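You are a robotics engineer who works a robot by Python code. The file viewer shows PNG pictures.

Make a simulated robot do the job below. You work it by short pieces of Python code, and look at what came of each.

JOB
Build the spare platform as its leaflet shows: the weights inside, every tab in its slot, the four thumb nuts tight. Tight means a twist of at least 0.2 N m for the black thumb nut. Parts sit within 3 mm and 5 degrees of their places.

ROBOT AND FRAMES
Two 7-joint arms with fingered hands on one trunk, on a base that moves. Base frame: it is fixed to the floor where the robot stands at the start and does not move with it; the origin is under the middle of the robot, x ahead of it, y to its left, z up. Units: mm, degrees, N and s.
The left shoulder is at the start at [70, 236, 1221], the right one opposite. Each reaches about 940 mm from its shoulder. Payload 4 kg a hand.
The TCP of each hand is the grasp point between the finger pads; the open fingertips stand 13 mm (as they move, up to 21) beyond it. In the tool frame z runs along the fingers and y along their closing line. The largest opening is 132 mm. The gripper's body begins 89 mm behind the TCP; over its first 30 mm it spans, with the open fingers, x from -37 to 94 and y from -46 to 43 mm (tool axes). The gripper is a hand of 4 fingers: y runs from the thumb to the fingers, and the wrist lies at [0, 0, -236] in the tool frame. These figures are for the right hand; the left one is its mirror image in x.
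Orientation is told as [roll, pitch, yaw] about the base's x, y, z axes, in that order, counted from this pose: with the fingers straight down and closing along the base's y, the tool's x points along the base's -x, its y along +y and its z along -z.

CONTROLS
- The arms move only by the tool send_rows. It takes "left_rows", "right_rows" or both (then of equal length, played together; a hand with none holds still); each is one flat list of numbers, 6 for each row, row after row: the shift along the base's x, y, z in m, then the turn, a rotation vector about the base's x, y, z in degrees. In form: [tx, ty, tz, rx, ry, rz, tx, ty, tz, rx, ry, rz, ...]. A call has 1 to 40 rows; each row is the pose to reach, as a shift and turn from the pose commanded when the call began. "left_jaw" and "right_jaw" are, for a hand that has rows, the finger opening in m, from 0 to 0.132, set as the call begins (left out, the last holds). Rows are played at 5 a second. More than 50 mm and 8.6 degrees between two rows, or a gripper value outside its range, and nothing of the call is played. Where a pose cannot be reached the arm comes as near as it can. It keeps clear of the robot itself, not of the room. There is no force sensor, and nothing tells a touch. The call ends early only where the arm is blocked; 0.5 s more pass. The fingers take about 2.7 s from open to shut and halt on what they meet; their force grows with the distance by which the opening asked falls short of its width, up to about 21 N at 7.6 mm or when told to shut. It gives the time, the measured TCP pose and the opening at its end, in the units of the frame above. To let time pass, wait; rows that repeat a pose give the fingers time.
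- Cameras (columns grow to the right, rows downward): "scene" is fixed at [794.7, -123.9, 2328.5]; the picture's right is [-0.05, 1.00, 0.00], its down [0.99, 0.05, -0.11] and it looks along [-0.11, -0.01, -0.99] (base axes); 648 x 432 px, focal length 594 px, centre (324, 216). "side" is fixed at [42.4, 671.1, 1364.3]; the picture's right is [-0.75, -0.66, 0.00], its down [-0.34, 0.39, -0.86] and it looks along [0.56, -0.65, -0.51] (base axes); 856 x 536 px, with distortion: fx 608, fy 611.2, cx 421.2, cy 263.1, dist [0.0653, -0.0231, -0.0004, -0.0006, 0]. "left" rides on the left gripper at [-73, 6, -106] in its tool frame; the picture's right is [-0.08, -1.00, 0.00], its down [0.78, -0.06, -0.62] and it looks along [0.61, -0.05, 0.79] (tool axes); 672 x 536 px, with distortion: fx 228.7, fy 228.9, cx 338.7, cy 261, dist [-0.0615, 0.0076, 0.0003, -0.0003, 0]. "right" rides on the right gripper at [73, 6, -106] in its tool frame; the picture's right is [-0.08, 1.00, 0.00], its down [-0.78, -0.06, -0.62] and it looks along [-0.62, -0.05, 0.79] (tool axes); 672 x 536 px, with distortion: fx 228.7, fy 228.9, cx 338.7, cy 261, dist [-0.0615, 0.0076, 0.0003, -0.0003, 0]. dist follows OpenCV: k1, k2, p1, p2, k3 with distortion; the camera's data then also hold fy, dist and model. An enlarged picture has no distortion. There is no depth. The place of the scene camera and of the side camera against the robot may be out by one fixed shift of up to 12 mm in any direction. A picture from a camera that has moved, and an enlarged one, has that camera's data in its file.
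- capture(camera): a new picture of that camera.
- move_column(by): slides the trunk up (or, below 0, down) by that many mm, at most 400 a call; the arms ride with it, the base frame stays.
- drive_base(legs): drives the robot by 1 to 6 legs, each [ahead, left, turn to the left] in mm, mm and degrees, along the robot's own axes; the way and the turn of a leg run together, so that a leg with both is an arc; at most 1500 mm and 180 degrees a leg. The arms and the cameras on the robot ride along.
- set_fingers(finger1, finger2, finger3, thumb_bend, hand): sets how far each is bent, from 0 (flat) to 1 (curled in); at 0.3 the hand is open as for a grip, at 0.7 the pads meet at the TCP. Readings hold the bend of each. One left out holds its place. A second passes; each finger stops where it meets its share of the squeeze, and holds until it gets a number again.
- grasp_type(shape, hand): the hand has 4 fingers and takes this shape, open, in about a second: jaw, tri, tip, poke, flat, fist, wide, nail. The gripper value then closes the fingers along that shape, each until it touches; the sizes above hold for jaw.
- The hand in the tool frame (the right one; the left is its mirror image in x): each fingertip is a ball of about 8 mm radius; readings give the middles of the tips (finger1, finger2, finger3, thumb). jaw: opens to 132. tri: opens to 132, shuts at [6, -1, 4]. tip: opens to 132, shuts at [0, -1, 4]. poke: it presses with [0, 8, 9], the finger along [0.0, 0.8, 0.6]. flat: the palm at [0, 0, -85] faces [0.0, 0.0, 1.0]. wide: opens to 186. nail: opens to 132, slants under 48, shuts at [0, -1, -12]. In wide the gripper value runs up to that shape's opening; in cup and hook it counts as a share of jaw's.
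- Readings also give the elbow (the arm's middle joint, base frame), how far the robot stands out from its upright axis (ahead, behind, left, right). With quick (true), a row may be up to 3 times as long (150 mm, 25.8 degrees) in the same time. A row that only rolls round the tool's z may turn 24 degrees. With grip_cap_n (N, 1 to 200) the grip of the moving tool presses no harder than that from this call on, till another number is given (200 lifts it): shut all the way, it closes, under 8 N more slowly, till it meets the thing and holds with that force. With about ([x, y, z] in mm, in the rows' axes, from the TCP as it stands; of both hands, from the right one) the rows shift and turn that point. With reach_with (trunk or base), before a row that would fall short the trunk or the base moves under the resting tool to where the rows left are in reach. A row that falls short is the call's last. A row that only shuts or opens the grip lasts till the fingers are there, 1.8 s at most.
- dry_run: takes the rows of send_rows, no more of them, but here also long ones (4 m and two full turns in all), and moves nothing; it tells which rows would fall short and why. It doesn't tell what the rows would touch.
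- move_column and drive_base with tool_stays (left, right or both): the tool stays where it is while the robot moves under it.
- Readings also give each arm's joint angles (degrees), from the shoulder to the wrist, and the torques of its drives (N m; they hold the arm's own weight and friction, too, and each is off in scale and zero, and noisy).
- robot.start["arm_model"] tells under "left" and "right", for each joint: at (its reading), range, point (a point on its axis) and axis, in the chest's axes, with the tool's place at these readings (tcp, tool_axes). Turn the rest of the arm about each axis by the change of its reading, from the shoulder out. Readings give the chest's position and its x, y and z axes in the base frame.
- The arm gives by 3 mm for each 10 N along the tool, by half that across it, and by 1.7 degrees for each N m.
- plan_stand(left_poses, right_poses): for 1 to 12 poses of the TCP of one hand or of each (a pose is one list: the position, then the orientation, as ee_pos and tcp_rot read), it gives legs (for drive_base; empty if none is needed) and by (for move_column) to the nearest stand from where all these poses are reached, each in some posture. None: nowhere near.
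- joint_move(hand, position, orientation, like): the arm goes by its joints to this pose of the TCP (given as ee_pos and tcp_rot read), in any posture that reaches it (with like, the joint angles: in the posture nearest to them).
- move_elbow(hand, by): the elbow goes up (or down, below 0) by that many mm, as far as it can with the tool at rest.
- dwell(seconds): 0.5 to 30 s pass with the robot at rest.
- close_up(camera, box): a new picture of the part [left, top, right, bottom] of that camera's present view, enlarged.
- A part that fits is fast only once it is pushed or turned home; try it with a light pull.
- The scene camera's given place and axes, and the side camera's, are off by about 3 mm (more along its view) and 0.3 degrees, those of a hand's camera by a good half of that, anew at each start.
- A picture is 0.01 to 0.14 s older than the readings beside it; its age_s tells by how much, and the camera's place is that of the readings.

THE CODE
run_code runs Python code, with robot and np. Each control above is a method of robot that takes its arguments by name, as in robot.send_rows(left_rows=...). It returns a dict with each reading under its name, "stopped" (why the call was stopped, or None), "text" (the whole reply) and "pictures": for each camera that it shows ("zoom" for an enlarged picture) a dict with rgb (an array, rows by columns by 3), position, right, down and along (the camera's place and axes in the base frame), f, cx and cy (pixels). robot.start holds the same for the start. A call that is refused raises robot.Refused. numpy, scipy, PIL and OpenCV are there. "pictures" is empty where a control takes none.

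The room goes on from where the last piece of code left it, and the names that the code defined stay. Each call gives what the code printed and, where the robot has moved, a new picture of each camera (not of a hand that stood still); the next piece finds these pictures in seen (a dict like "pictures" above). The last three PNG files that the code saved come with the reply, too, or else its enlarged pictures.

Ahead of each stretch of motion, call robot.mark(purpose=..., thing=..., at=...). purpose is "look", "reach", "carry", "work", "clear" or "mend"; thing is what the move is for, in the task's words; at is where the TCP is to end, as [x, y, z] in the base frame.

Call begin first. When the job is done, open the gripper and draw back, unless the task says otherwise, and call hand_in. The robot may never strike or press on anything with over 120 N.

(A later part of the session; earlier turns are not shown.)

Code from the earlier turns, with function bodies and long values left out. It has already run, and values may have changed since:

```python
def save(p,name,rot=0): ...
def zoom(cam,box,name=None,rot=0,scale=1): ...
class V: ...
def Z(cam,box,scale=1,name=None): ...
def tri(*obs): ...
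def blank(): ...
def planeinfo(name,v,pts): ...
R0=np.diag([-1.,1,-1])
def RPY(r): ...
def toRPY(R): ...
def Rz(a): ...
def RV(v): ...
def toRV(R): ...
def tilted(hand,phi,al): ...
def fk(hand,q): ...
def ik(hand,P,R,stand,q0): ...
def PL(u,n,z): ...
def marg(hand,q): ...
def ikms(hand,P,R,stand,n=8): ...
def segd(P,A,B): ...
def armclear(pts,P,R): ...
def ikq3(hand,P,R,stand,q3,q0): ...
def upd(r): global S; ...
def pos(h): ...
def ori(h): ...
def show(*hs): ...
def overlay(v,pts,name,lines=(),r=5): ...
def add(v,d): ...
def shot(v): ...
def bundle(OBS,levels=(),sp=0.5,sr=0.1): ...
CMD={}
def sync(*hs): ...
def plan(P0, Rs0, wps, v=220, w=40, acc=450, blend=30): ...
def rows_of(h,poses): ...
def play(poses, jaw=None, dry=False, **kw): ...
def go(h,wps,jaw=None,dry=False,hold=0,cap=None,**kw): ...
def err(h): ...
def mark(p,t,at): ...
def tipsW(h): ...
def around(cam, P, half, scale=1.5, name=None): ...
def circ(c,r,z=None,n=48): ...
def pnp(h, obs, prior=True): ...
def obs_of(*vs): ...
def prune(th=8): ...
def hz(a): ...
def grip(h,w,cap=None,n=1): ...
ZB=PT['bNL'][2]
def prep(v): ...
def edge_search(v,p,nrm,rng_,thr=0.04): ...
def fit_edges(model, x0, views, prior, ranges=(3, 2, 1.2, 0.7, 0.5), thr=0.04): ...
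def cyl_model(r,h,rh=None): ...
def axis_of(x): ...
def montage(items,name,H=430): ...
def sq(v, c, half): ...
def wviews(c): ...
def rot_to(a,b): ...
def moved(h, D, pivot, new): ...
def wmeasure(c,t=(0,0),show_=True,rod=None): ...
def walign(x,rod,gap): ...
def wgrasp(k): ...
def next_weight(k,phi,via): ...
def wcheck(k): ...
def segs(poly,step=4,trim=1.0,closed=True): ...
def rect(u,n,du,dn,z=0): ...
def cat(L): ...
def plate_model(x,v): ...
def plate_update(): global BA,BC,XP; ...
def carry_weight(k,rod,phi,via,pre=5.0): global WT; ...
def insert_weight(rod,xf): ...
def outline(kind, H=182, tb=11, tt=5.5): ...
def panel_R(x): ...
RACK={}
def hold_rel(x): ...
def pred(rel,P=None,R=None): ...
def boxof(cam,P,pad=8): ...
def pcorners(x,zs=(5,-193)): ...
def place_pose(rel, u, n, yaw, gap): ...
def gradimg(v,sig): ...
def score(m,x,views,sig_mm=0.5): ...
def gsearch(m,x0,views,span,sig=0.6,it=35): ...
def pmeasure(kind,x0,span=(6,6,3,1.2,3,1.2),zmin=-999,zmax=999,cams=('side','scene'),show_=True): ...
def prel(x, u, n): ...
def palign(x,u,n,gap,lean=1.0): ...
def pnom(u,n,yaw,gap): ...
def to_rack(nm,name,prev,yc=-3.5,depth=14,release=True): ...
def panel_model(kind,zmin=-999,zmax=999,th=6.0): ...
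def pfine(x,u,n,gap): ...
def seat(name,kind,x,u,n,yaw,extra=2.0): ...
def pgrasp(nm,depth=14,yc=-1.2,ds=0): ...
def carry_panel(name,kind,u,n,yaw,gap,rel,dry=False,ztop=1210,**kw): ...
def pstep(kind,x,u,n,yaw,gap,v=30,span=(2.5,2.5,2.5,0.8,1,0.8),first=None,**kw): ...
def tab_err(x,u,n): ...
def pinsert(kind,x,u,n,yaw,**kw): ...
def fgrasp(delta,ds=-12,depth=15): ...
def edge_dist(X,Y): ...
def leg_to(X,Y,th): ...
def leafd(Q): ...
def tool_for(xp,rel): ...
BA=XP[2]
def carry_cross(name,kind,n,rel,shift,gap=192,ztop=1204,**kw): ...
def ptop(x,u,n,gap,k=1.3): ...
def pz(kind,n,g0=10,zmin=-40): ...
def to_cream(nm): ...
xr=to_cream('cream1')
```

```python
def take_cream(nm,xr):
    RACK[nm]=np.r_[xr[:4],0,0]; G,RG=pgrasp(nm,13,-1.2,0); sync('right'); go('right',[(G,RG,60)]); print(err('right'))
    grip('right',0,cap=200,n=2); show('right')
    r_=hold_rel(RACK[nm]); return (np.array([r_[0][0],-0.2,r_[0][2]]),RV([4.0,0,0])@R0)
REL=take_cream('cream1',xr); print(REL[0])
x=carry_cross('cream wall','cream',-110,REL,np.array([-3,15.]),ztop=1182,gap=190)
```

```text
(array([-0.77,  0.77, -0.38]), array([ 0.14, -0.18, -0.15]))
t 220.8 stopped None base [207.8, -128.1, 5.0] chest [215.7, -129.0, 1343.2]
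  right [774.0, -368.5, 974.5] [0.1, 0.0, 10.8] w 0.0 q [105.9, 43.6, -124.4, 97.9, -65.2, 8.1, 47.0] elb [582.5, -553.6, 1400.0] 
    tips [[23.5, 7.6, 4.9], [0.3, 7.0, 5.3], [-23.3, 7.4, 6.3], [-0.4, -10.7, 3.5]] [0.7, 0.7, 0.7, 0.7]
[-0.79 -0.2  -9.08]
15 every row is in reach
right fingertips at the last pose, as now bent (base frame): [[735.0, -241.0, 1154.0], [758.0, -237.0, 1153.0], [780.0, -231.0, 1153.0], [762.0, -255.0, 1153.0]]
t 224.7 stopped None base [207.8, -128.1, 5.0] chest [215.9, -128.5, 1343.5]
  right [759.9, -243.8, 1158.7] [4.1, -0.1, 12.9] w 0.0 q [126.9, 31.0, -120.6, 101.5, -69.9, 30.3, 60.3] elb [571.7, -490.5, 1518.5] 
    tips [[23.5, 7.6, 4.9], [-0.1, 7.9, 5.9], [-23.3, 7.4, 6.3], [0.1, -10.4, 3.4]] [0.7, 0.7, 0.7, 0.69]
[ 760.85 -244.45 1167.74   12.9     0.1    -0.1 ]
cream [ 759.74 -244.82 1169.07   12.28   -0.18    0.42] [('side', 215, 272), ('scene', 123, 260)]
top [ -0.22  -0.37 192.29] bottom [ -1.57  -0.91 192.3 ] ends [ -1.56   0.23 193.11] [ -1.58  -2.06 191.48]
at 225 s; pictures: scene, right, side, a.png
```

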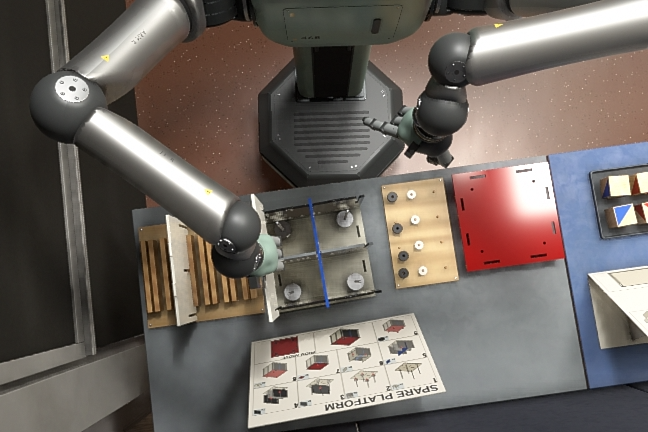

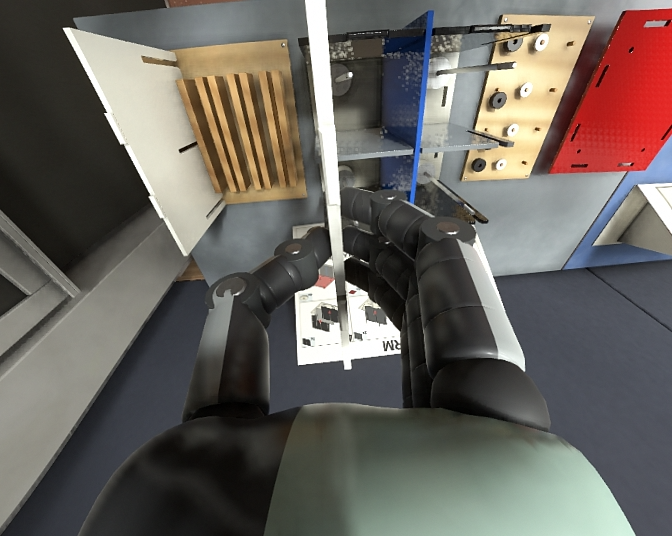

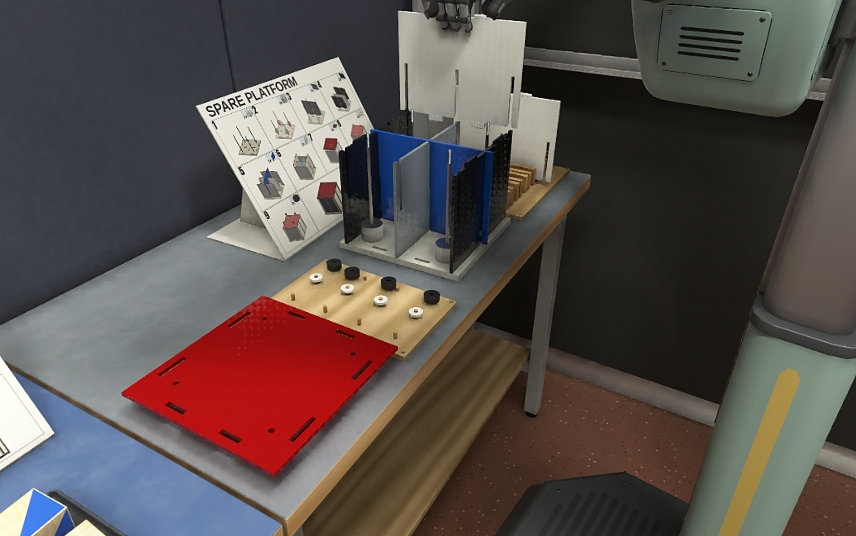

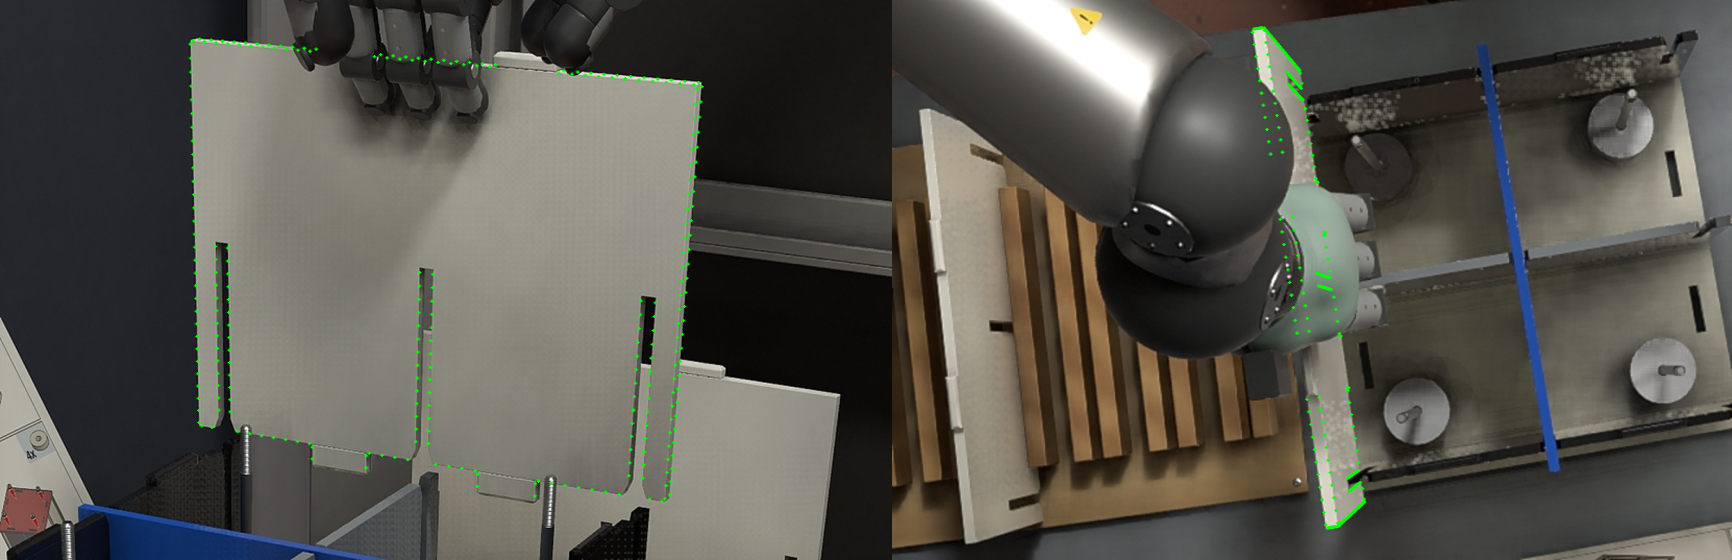

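```python
mark('carry','cream wall',pos('right')-[0,0,170])
T=ptop(x,0,-110,185); go('right',[(*T,15),(T[0]-[0,0,15],T[1],20),(T[0]-[0,0,85],T[1],60)],w=4,acc=150,blend=1,hold=1); show('right'); print(err('right'))
x=pmeasure('cream',pnom(0,-110,0,100),span=(3,3,4,0.8,1.2,1),zmin=-120); prel(x,0,-110)
```

```text
t 228.0 stopped None base [207.8, -128.1, 5.0] chest [215.4, -128.7, 1345.5]
  right [759.0, -243.2, 1065.5] [4.6, -0.4, 13.5] w 0.0 q [117.5, 31.4, -123.8, 103.3, -62.1, 19.9, 61.9] elb [598.6, -490.8, 1472.9] 
    tips [[23.5, 7.6, 4.9], [-0.1, 7.9, 5.9], [-23.3, 7.4, 5.3], [0.1, -10.4, 3.4]] [0.7, 0.7, 0.7, 0.69]
(array([-0.1 ,  0.11,  0.05]), array([0.36, 0.11, 0.03]))
cream [ 759.18 -243.54 1075.53   12.81   -0.18    0.03] [('side', 100, 154), ('scene', 71, 152)]
top [-0.48  1.   98.75] bottom [-0.56  0.43 98.75] ends [-0.56  0.57 98.8 ] [-0.56  0.3  98.7 ]
at 228 s; pictures: scene, right, side, a.png
```

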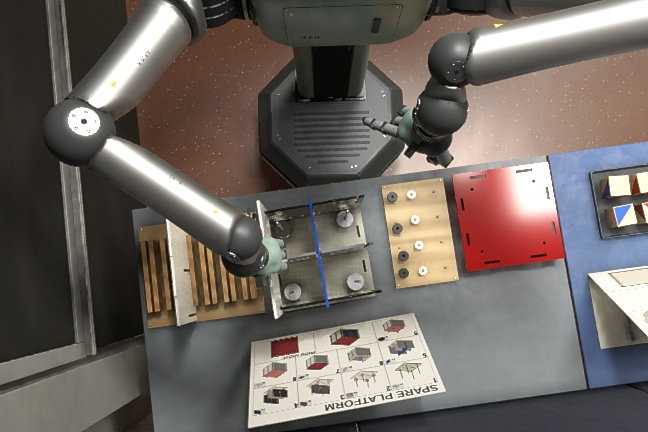

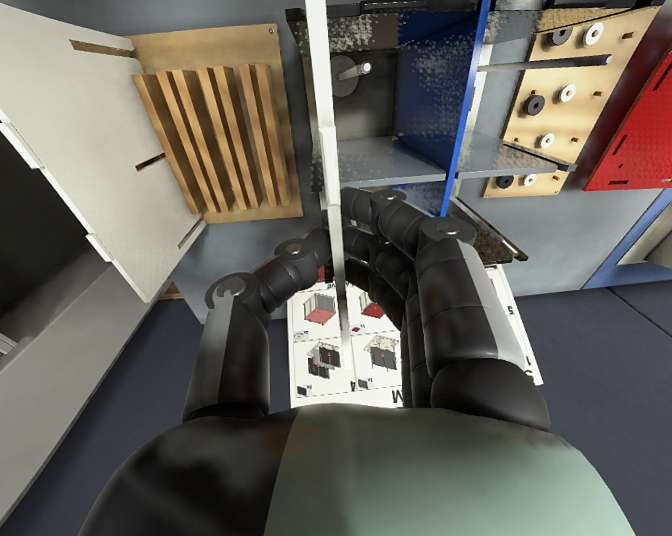

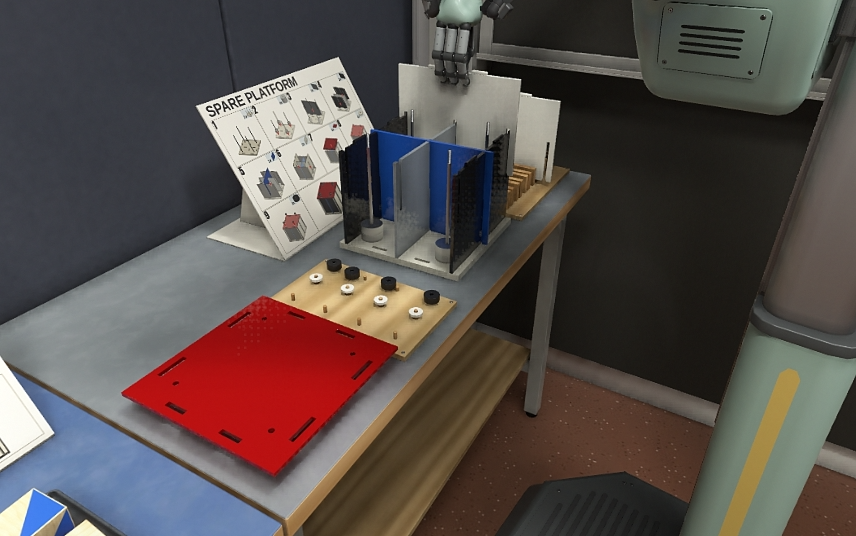

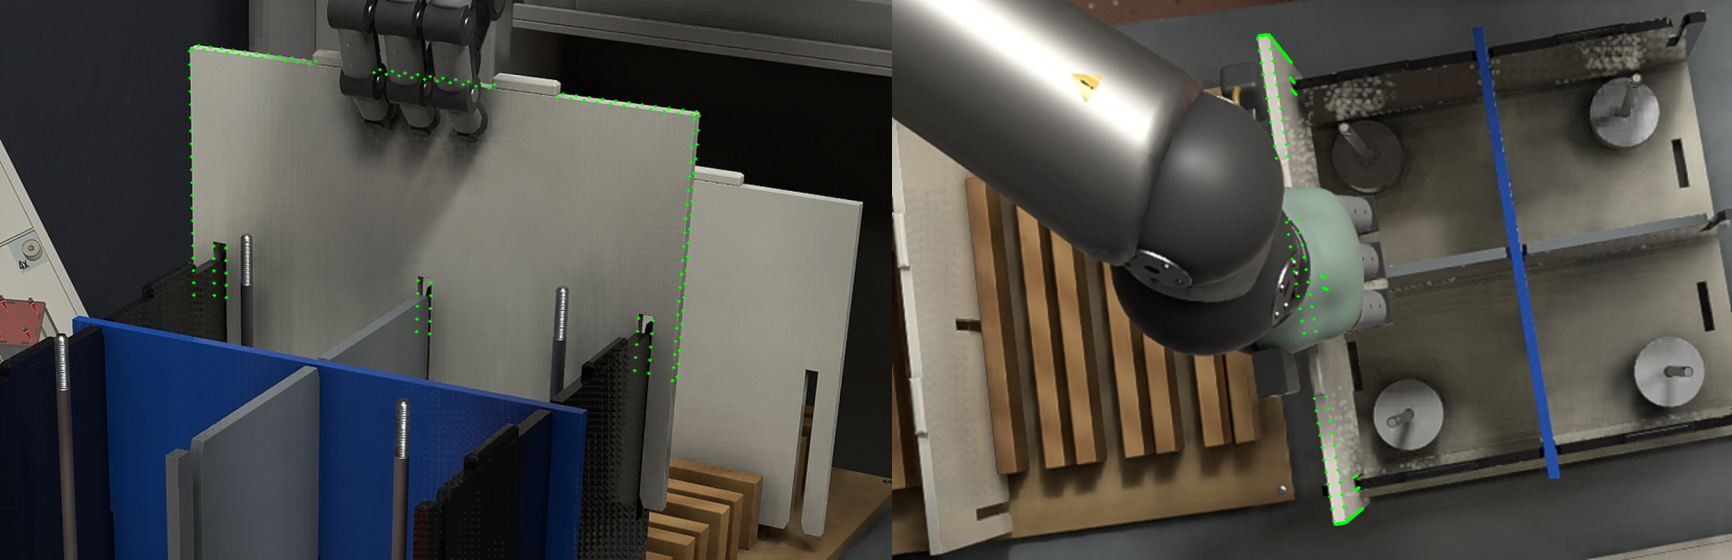

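```python
def finish_cross(x,n):
    P,R=CMD['right']; mid=Rz(-BA)@(x[:3]+panel_R(x)@np.array([0,0,-91.])-PL(0,n,ZB)); d=-0.8*(mid[0]*hz(BA)+mid[1]*hz(BA+90))
    dz=pos('right')[2]-13-(ZB+182+2.5); print(mid,dz)
    go('right',[(P+d-[0,0,4],R,20),(P+d-[0,0,20],R,20),(P+d-[0,0,dz],R,50)],acc=150,blend=1,hold=1); print(err('right'))
    g=x[2]-ZB-182-dz; x=pmeasure('cream',pnom(0,n,0,g),span=(2,2,5,0.6,0.1,1),zmin=-30,show_=False); print('gap',x[2]-ZB-182,'expected',g)
    if abs(x[2]-ZB-182-g)<2:
        mark('clear','cream wall',pos('right')); grip('right',20); show('right'); x=pz('cream',n,zmin=-8)
    return x
x=finish_cross(x,-110)
v=around('side',PL(0,-110,ZB+170),60,1.2,'b.png')
```

```text
[ -0.52   0.72 189.75] 73.21863373009364
(array([ 0.17, -0.52,  0.57]), array([0.36, 0.11, 0.03]))
cream [ 759.96 -244.46 1002.27   12.75   -1.01   -0.  ] [('side', 57, 79), ('scene', 52, 92)]
gap 25.490778957468706 expected 25.534658223243923
t 232.1 stopped None base [207.8, -128.1, 5.0] chest [215.3, -128.2, 1345.8]
  right [759.9, -244.3, 993.0] [4.6, -0.4, 13.5] w 20.4 q [109.7, 30.2, -126.5, 101.0, -56.8, 13.4, 61.0] elb [615.8, -485.6, 1433.2] 
    tips [[23.1, 17.7, 4.6], [-0.2, 18.1, 5.1], [-22.5, 18.1, 5.0], [0.4, -20.4, 3.0]] [0.64, 0.64, 0.64, 0.63]
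cream [ 759.54 -244.69  977.11   12.85   -1.33    0.06] [('side', 50, 70), ('scene', 52, 86)]
over seat: middle 0.3 near 0.5 far 0.2
at 232 s; pictures: scene, right, side, b.png
```

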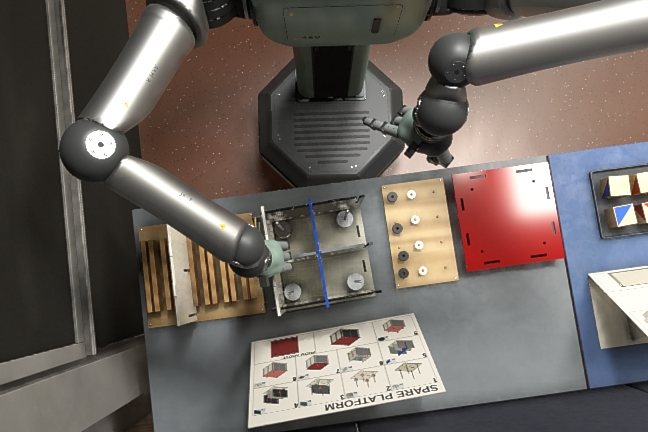

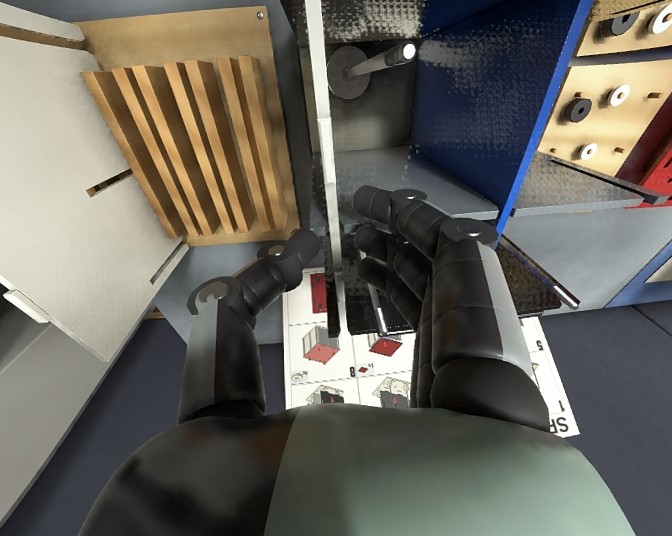

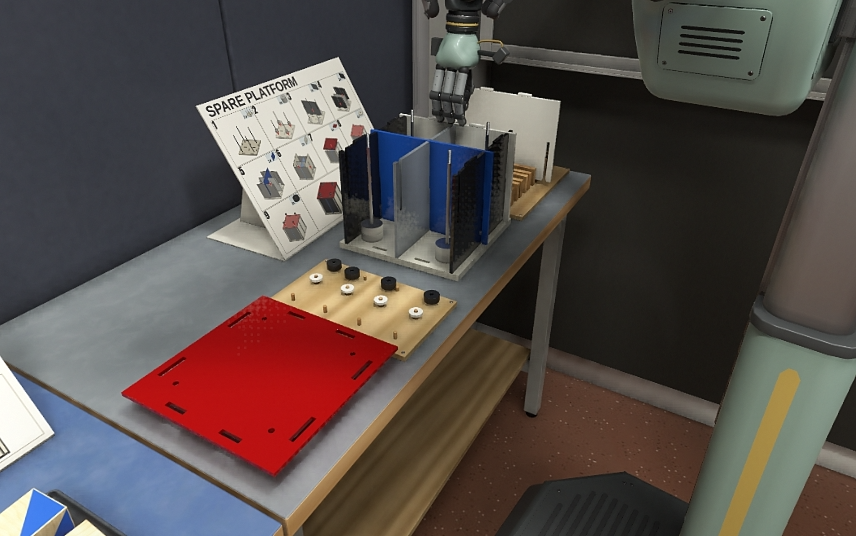

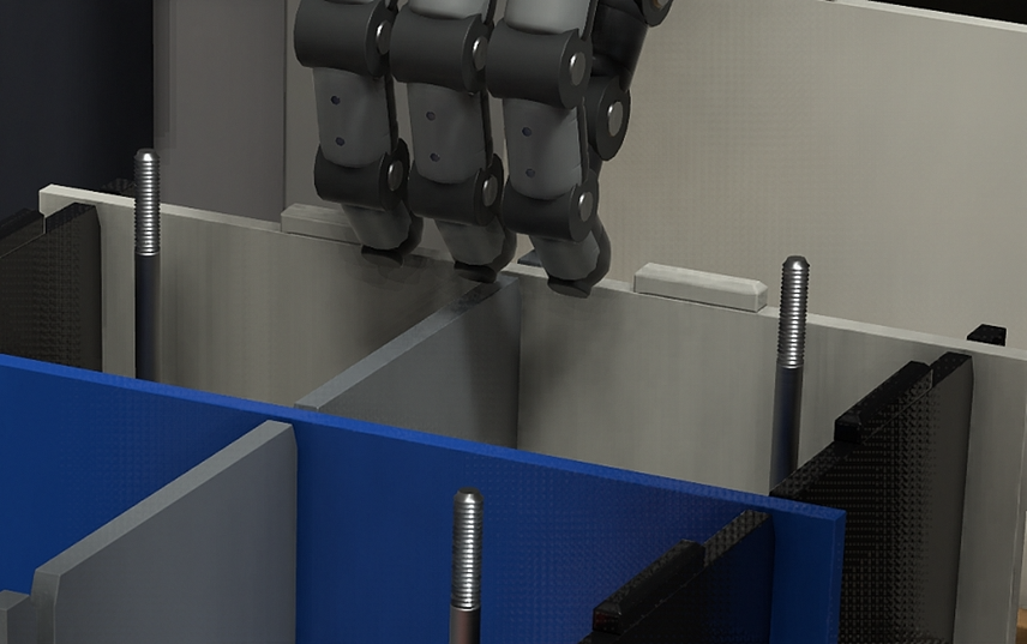

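```python
xr=to_cream('cream2'); REL=take_cream('cream2',xr); REL=(REL[0],RV([4.4,0,0])@R0); print(REL[0])
x=carry_cross('cream wall','cream',110,REL,np.array([-6,30.]),ztop=1202,gap=191)
```

```text
[-0.    1.63 -0.01 -0.03  0.   -0.  ] [('right', 32, 64)]
(array([-0.77, -0.61, -0.29]), array([-0.1 , -0.02,  0.1 ]))
t 238.1 stopped None base [207.8, -128.1, 5.0] chest [215.6, -129.2, 1346.8]
  right [792.0, -460.1, 974.3] [0.0, 0.0, 11.0] w 2.4 q [106.6, 50.8, -126.9, 90.5, -66.0, 10.0, 32.6] elb [557.1, -589.6, 1395.9] 
    tips [[23.4, 7.1, 4.9], [-0.5, 7.5, 5.3], [-23.2, 5.6, 5.0], [-0.4, -12.4, 2.6]] [0.71, 0.71, 0.71, 0.68]
[-0.83 -0.2  -9.29]
25 every row is in reach
right fingertips at the last pose, as now bent (base frame): [[686.0, -28.0, 1156.0], [708.0, -23.0, 1155.0], [731.0, -18.0, 1155.0], [712.0, -41.0, 1156.0]]
t 244.1 stopped None base [207.8, -128.0, 5.0] chest [214.5, -124.8, 1343.6]
  right [710.6, -28.7, 1161.0] [4.1, 0.3, 12.6] w 1.8 q [122.4, 3.4, -110.5, 89.9, -66.9, 33.2, 81.0] elb [598.8, -325.3, 1520.5] 
    tips [[23.2, 6.3, 5.2], [0.9, 5.5, 5.0], [-23.0, 5.8, 5.4], [-0.4, -12.4, 2.6]] [0.7, 0.71, 0.71, 0.68]
[ 711.65  -29.35 1170.25   12.6    -0.3     0.3 ]
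cream [ 711.74  -32.67 1168.47   10.95   -0.13   -0.92] [('side', 101, 272), ('scene', 78, 260)]
top [  0.28  -2.85 191.69] bottom [  3.17  -3.36 191.71] ends [  3.25   0.35 189.95] [  3.1   -7.07 193.47]
at 244 s; pictures: scene, right, side, a.png
```

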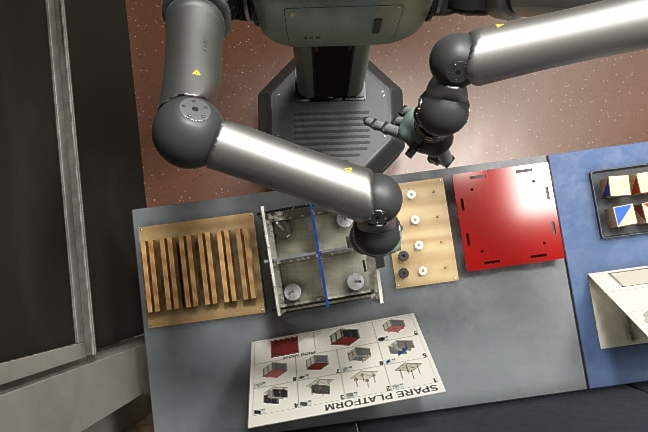

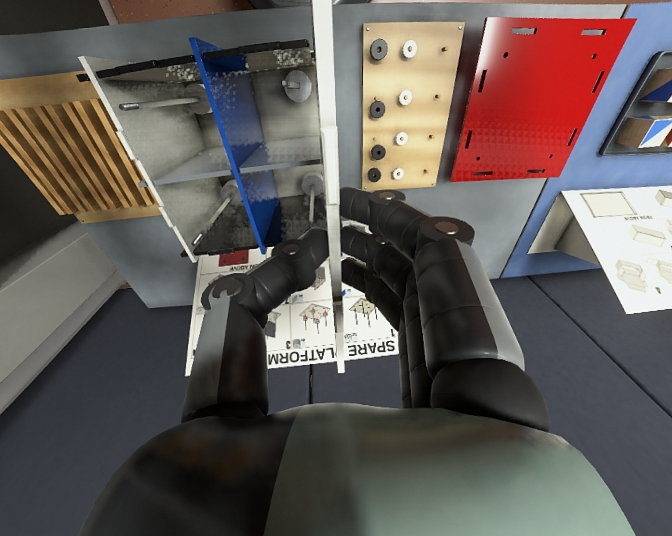

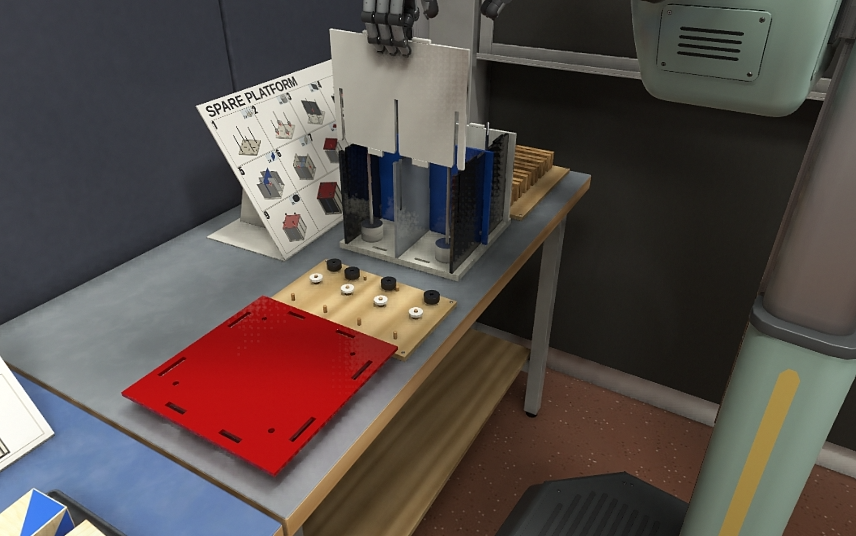

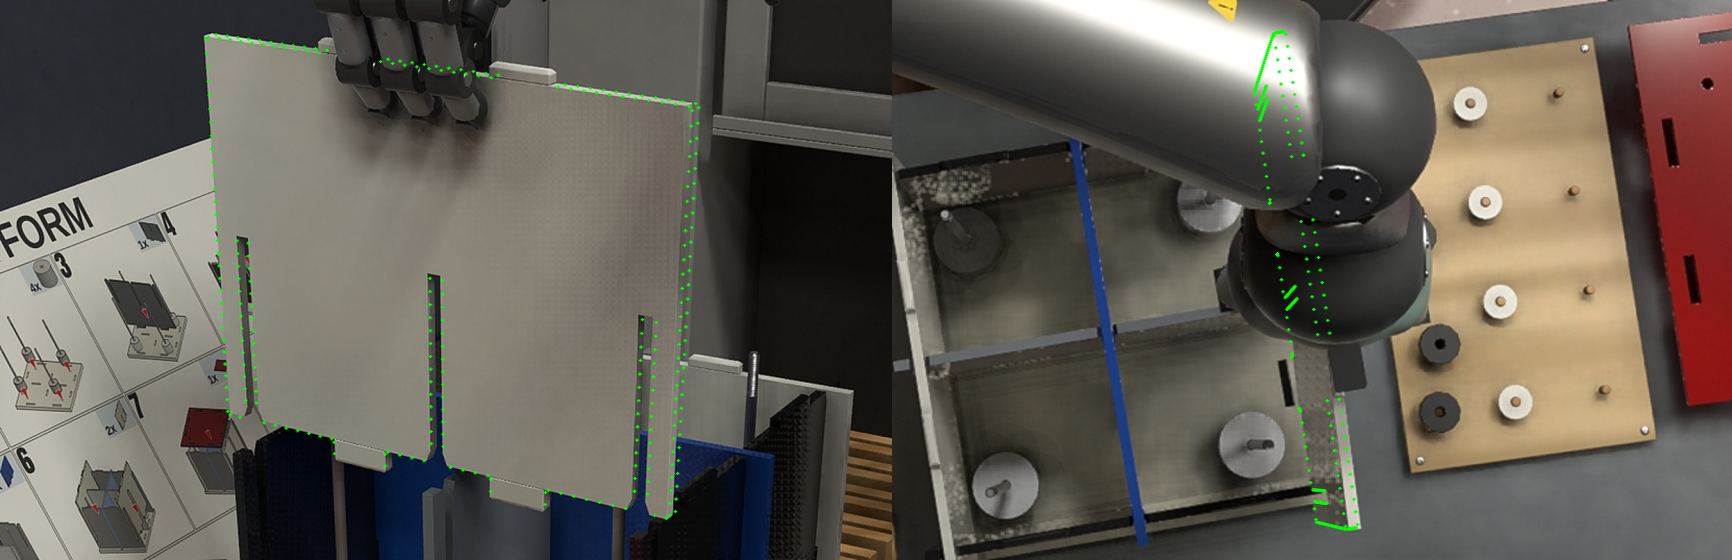

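```python
x=pmeasure('cream',pred(REL)+[0,-1,0,-2.5,0,0],span=(4,5,3,3,3,2)); prel(x,0,110)
v=Z('right',[220,0,460,390],1.2); overlay(v,panel_model('cream',zmin=-1)(x,v)[0],'b.png',r=0)
```

```text
cream [ 711.19  -29.06 1169.28    9.9    -0.77   -0.67] [('side', 214, 272), ('scene', 77, 260)]
top [  0.55   0.78 192.5 ] bottom [  2.56  -1.77 192.53] ends [  2.72   3.92 191.24] [  2.41  -7.47 193.82]
at 244 s; pictures: a.png, b.png
```

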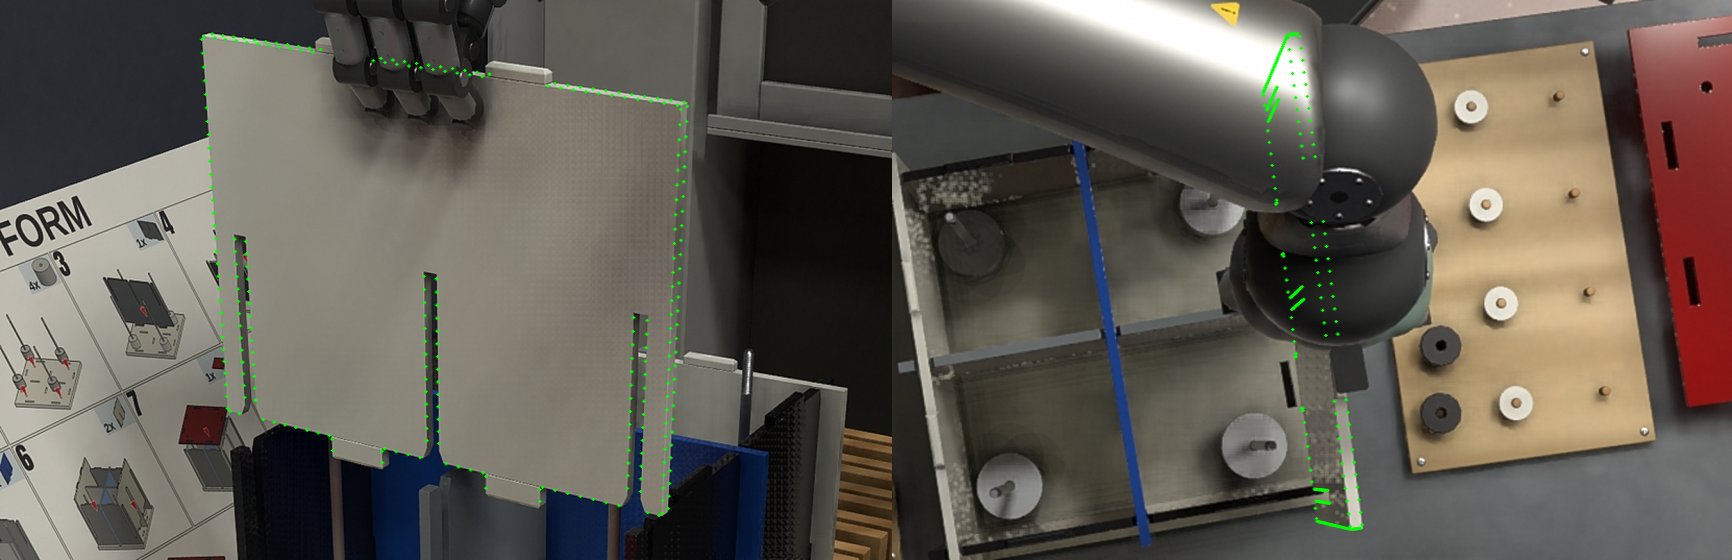

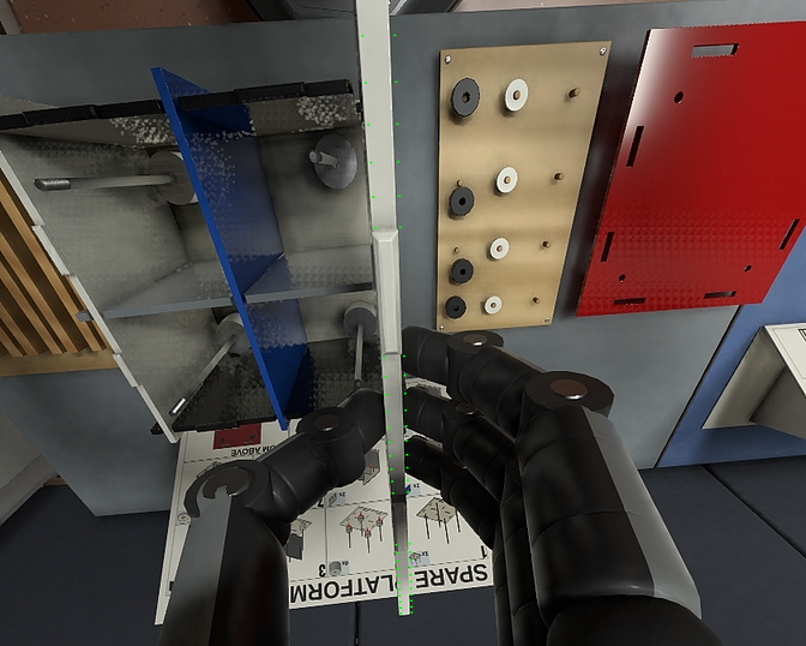

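```python
mark('carry','cream wall',pos('right')-[0,0,170])
T=ptop(x,0,110,187); go('right',[(*T,15)],w=6,acc=120,hold=1)
x=pmeasure('cream',pnom(0,110,0,187),span=(3,3,2.5,1.5,1.2,1),show_=False); prel(x,0,110); blank()
```

```text
cream [ 711.69  -31.42 1163.45   13.      0.35    0.05] [('side', 213, 272), ('scene', 61, 260)]
top [  0.51  -1.62 186.66] bottom [  0.34  -0.52 186.67] ends [  0.34  -0.74 186.77] [  0.34  -0.29 186.57]
at 245 s; pictures: scene, right, side, z.png
```

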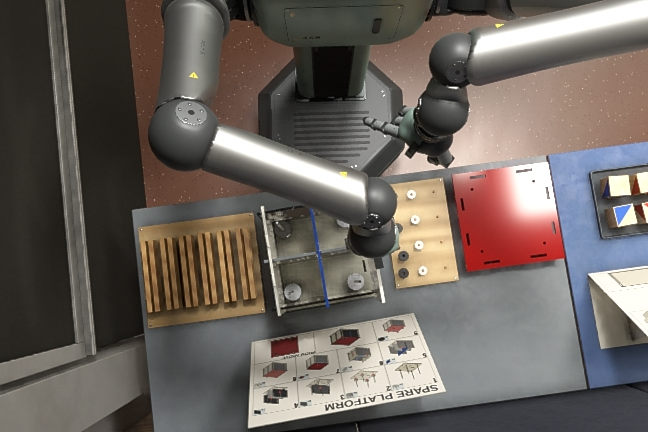

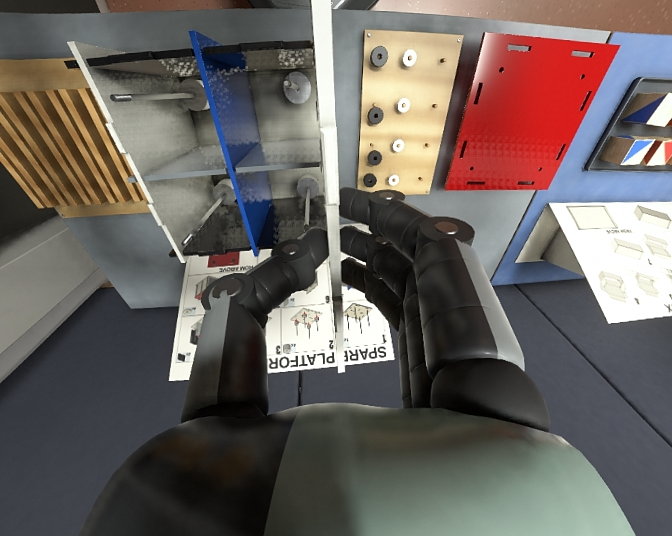

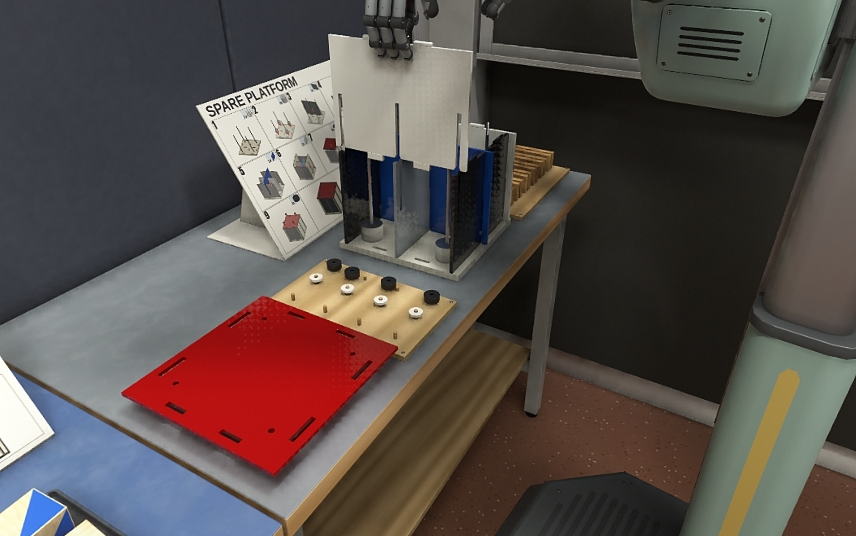

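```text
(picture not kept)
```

```python
mark('carry','cream wall',ptop(x,0,110,100)[0])
T=ptop(x,0,110,185); go('right',[(*T,15),(T[0]-[0,0,15],T[1],20),(T[0]-[0,0,85],T[1],60)],w=4,acc=150,blend=1,hold=1)
x=pmeasure('cream',pnom(0,110,0,100),span=(3,3,4,0.8,1.2,1),zmin=-120); prel(x,0,110)
show('right')
```

```text
cream [ 709.32  -29.65 1076.26   13.17   -0.57   -0.37] [('side', 103, 154), ('scene', 58, 152)]
top [-1.4   0.62 99.47] bottom [-0.21 -1.17 99.49] ends [-0.2  -1.73 98.77] [ -0.21  -0.61 100.2 ]
t 248.1 stopped None base [207.8, -128.1, 5.0] chest [214.6, -124.8, 1343.8]
  right [707.1, -28.6, 1067.5] [4.5, 0.5, 15.8] w 2.0 q [113.5, 2.6, -114.9, 91.5, -60.7, 24.1, 79.9] elb [624.5, -317.3, 1470.6] 
    tips [[23.2, 6.3, 5.2], [0.9, 5.5, 5.0], [-23.0, 5.8, 5.4], [-0.4, -12.4, 2.6]] [0.7, 0.71, 0.71, 0.68]
at 248 s; pictures: scene, right, side, a.png
```

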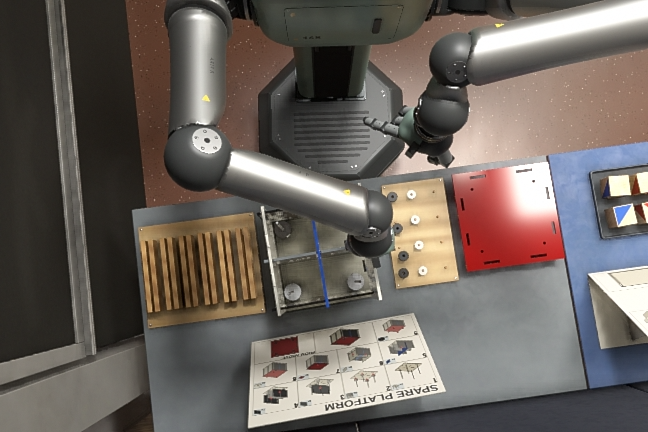

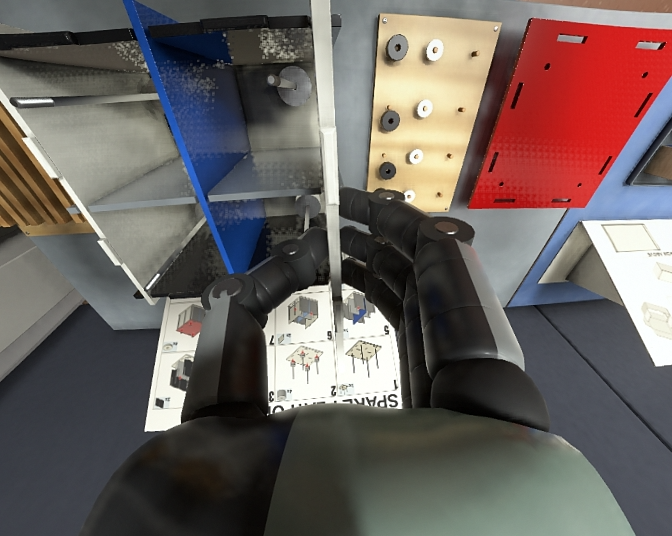

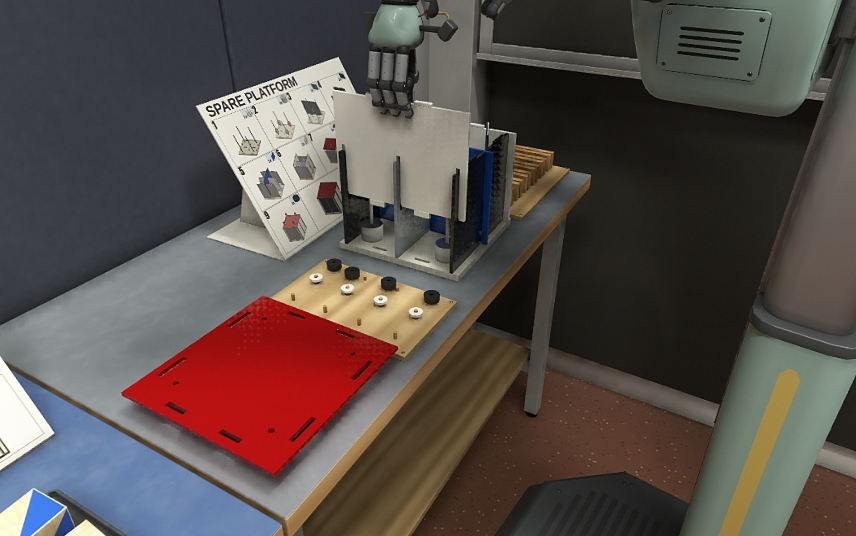

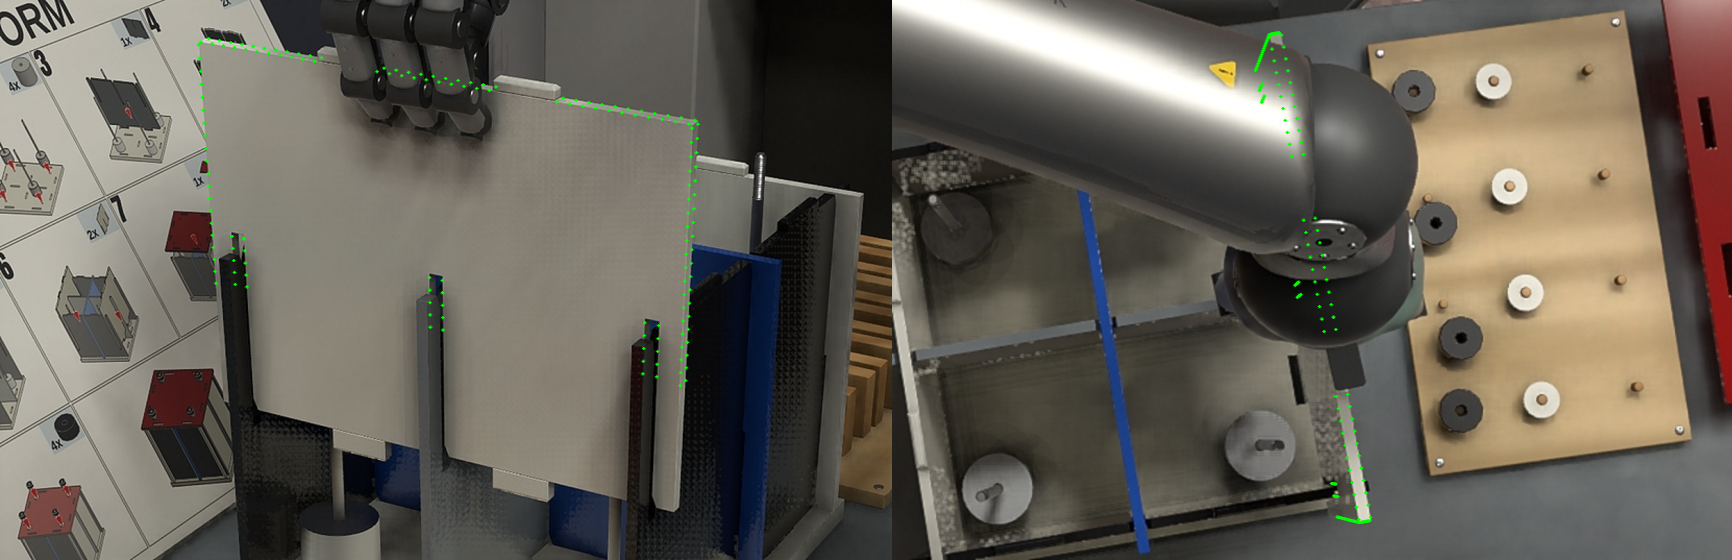

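```python
import inspect
x=finish_cross(x,110)
show('right')
```

```text
[ -0.8   -0.27 190.48] 75.21863373009364
(array([0.25, 0.18, 2.24]), array([-0.31, -0.29, -0.13]))
cream [ 710.08  -29.37 1001.33   12.99   -1.75   -0.08] [('side', 50, 79), ('scene', 56, 92)]
gap 24.55254982920087 expected 24.255551049707037
t 253.0 stopped None base [207.8, -128.0, 5.0] chest [214.2, -124.8, 1343.1]
  right [709.4, -28.0, 993.9] [4.6, 0.5, 15.8] w 21.7 q [106.4, 0.6, -119.6, 89.1, -56.1, 18.1, 79.4] elb [632.6, -303.0, 1429.8] 
    tips [[23.4, 18.2, 5.3], [-0.3, 18.3, 5.5], [-22.5, 18.6, 5.1], [-0.1, -21.1, 2.9]] [0.64, 0.64, 0.64, 0.63]
cream [710.36 -29.1  977.53  12.65  -2.68   0.23] [('side', 49, 70), ('scene', 49, 86)]
over seat: middle 0.7 near 1.3 far 0.2
t 253.0 stopped None base [207.8, -128.0, 5.0] chest [214.2, -124.8, 1343.1]
  right [709.4, -28.0, 993.9] [4.6, 0.5, 15.8] w 21.7 q [106.4, 0.6, -119.6, 89.1, -56.1, 18.1, 79.4] elb [632.6, -303.0, 1429.8] 
    tips [[23.4, 18.2, 5.3], [-0.3, 18.3, 5.5], [-22.5, 18.6, 5.1], [-0.1, -21.1, 2.9]] [0.64, 0.64, 0.64, 0.63]
at 253 s; pictures: scene, right, side, 608_zoom.png, 611_zoom.png, 613_zoom.png
```

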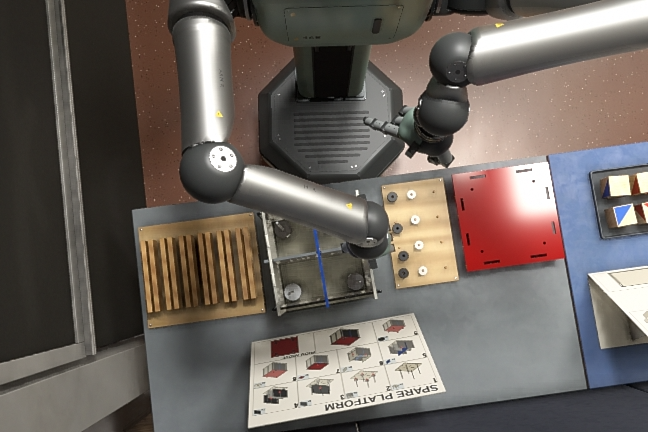

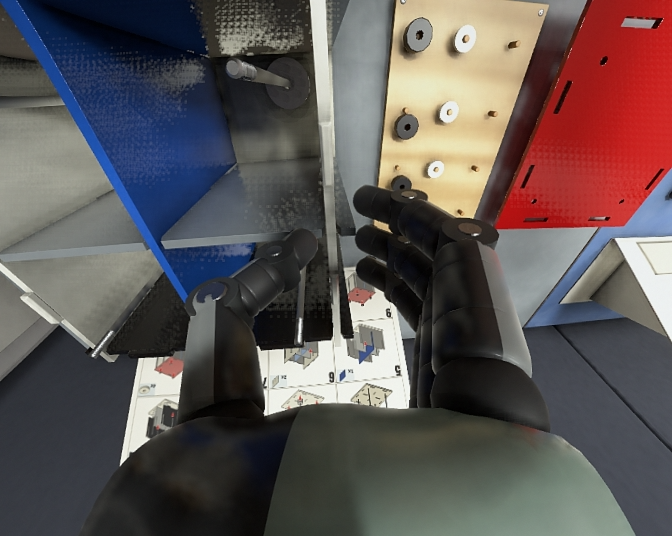

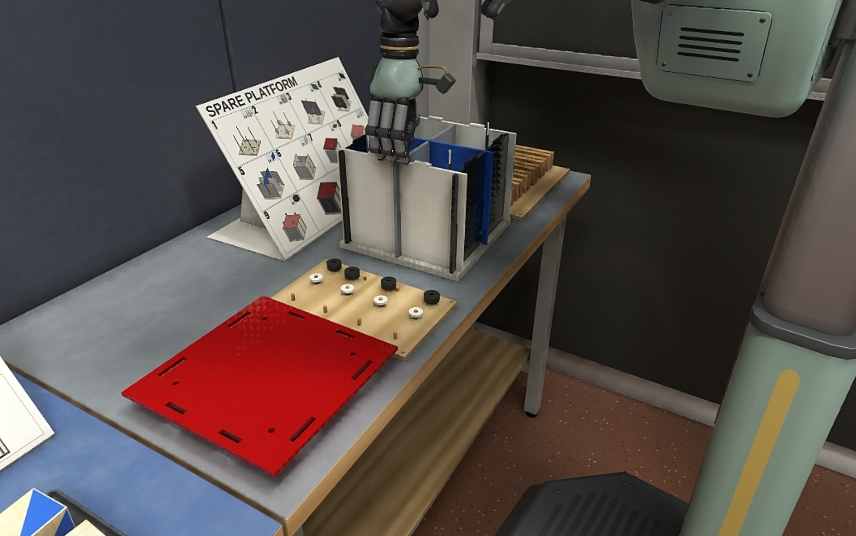

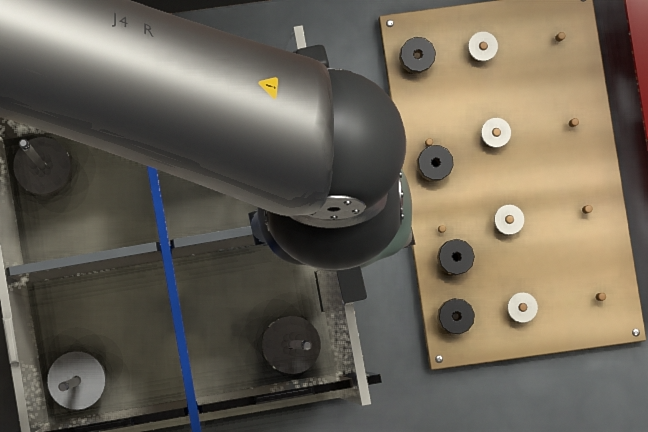

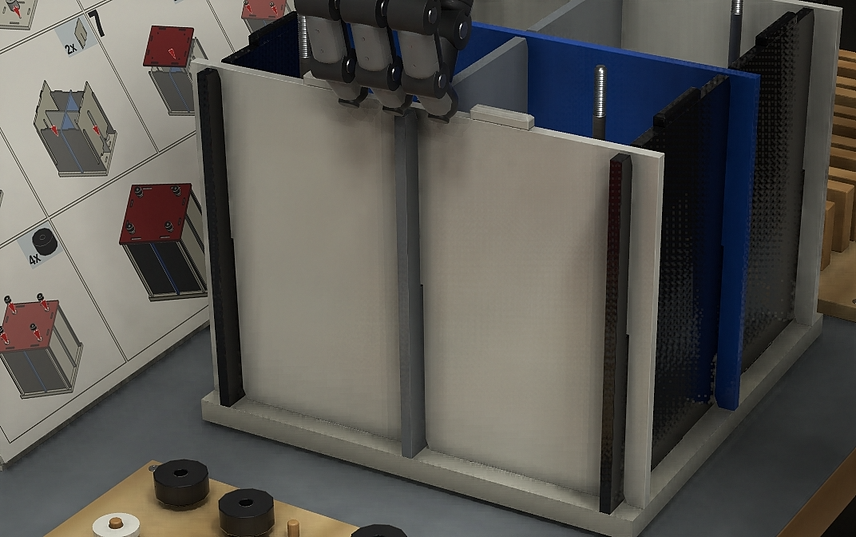

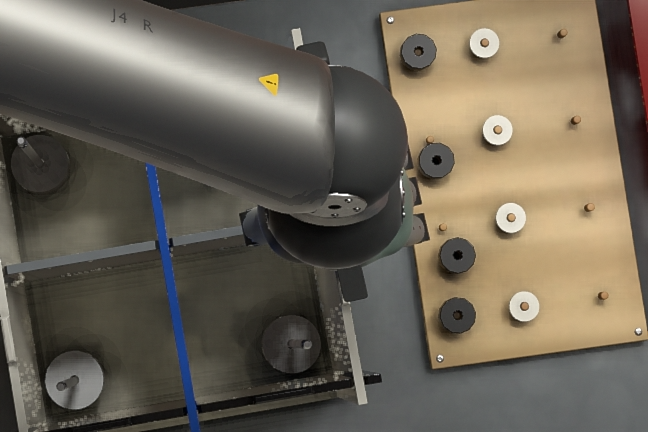

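```python
around('side',PL(-110,110,970),25,1,'a.png'); around('side',PL(-90,110,800),35,1,'b.png'); around('side',PL(110,110,970),25,1,'c.png')
```

```text
at 253 s; pictures: a.png, b.png, c.png
```

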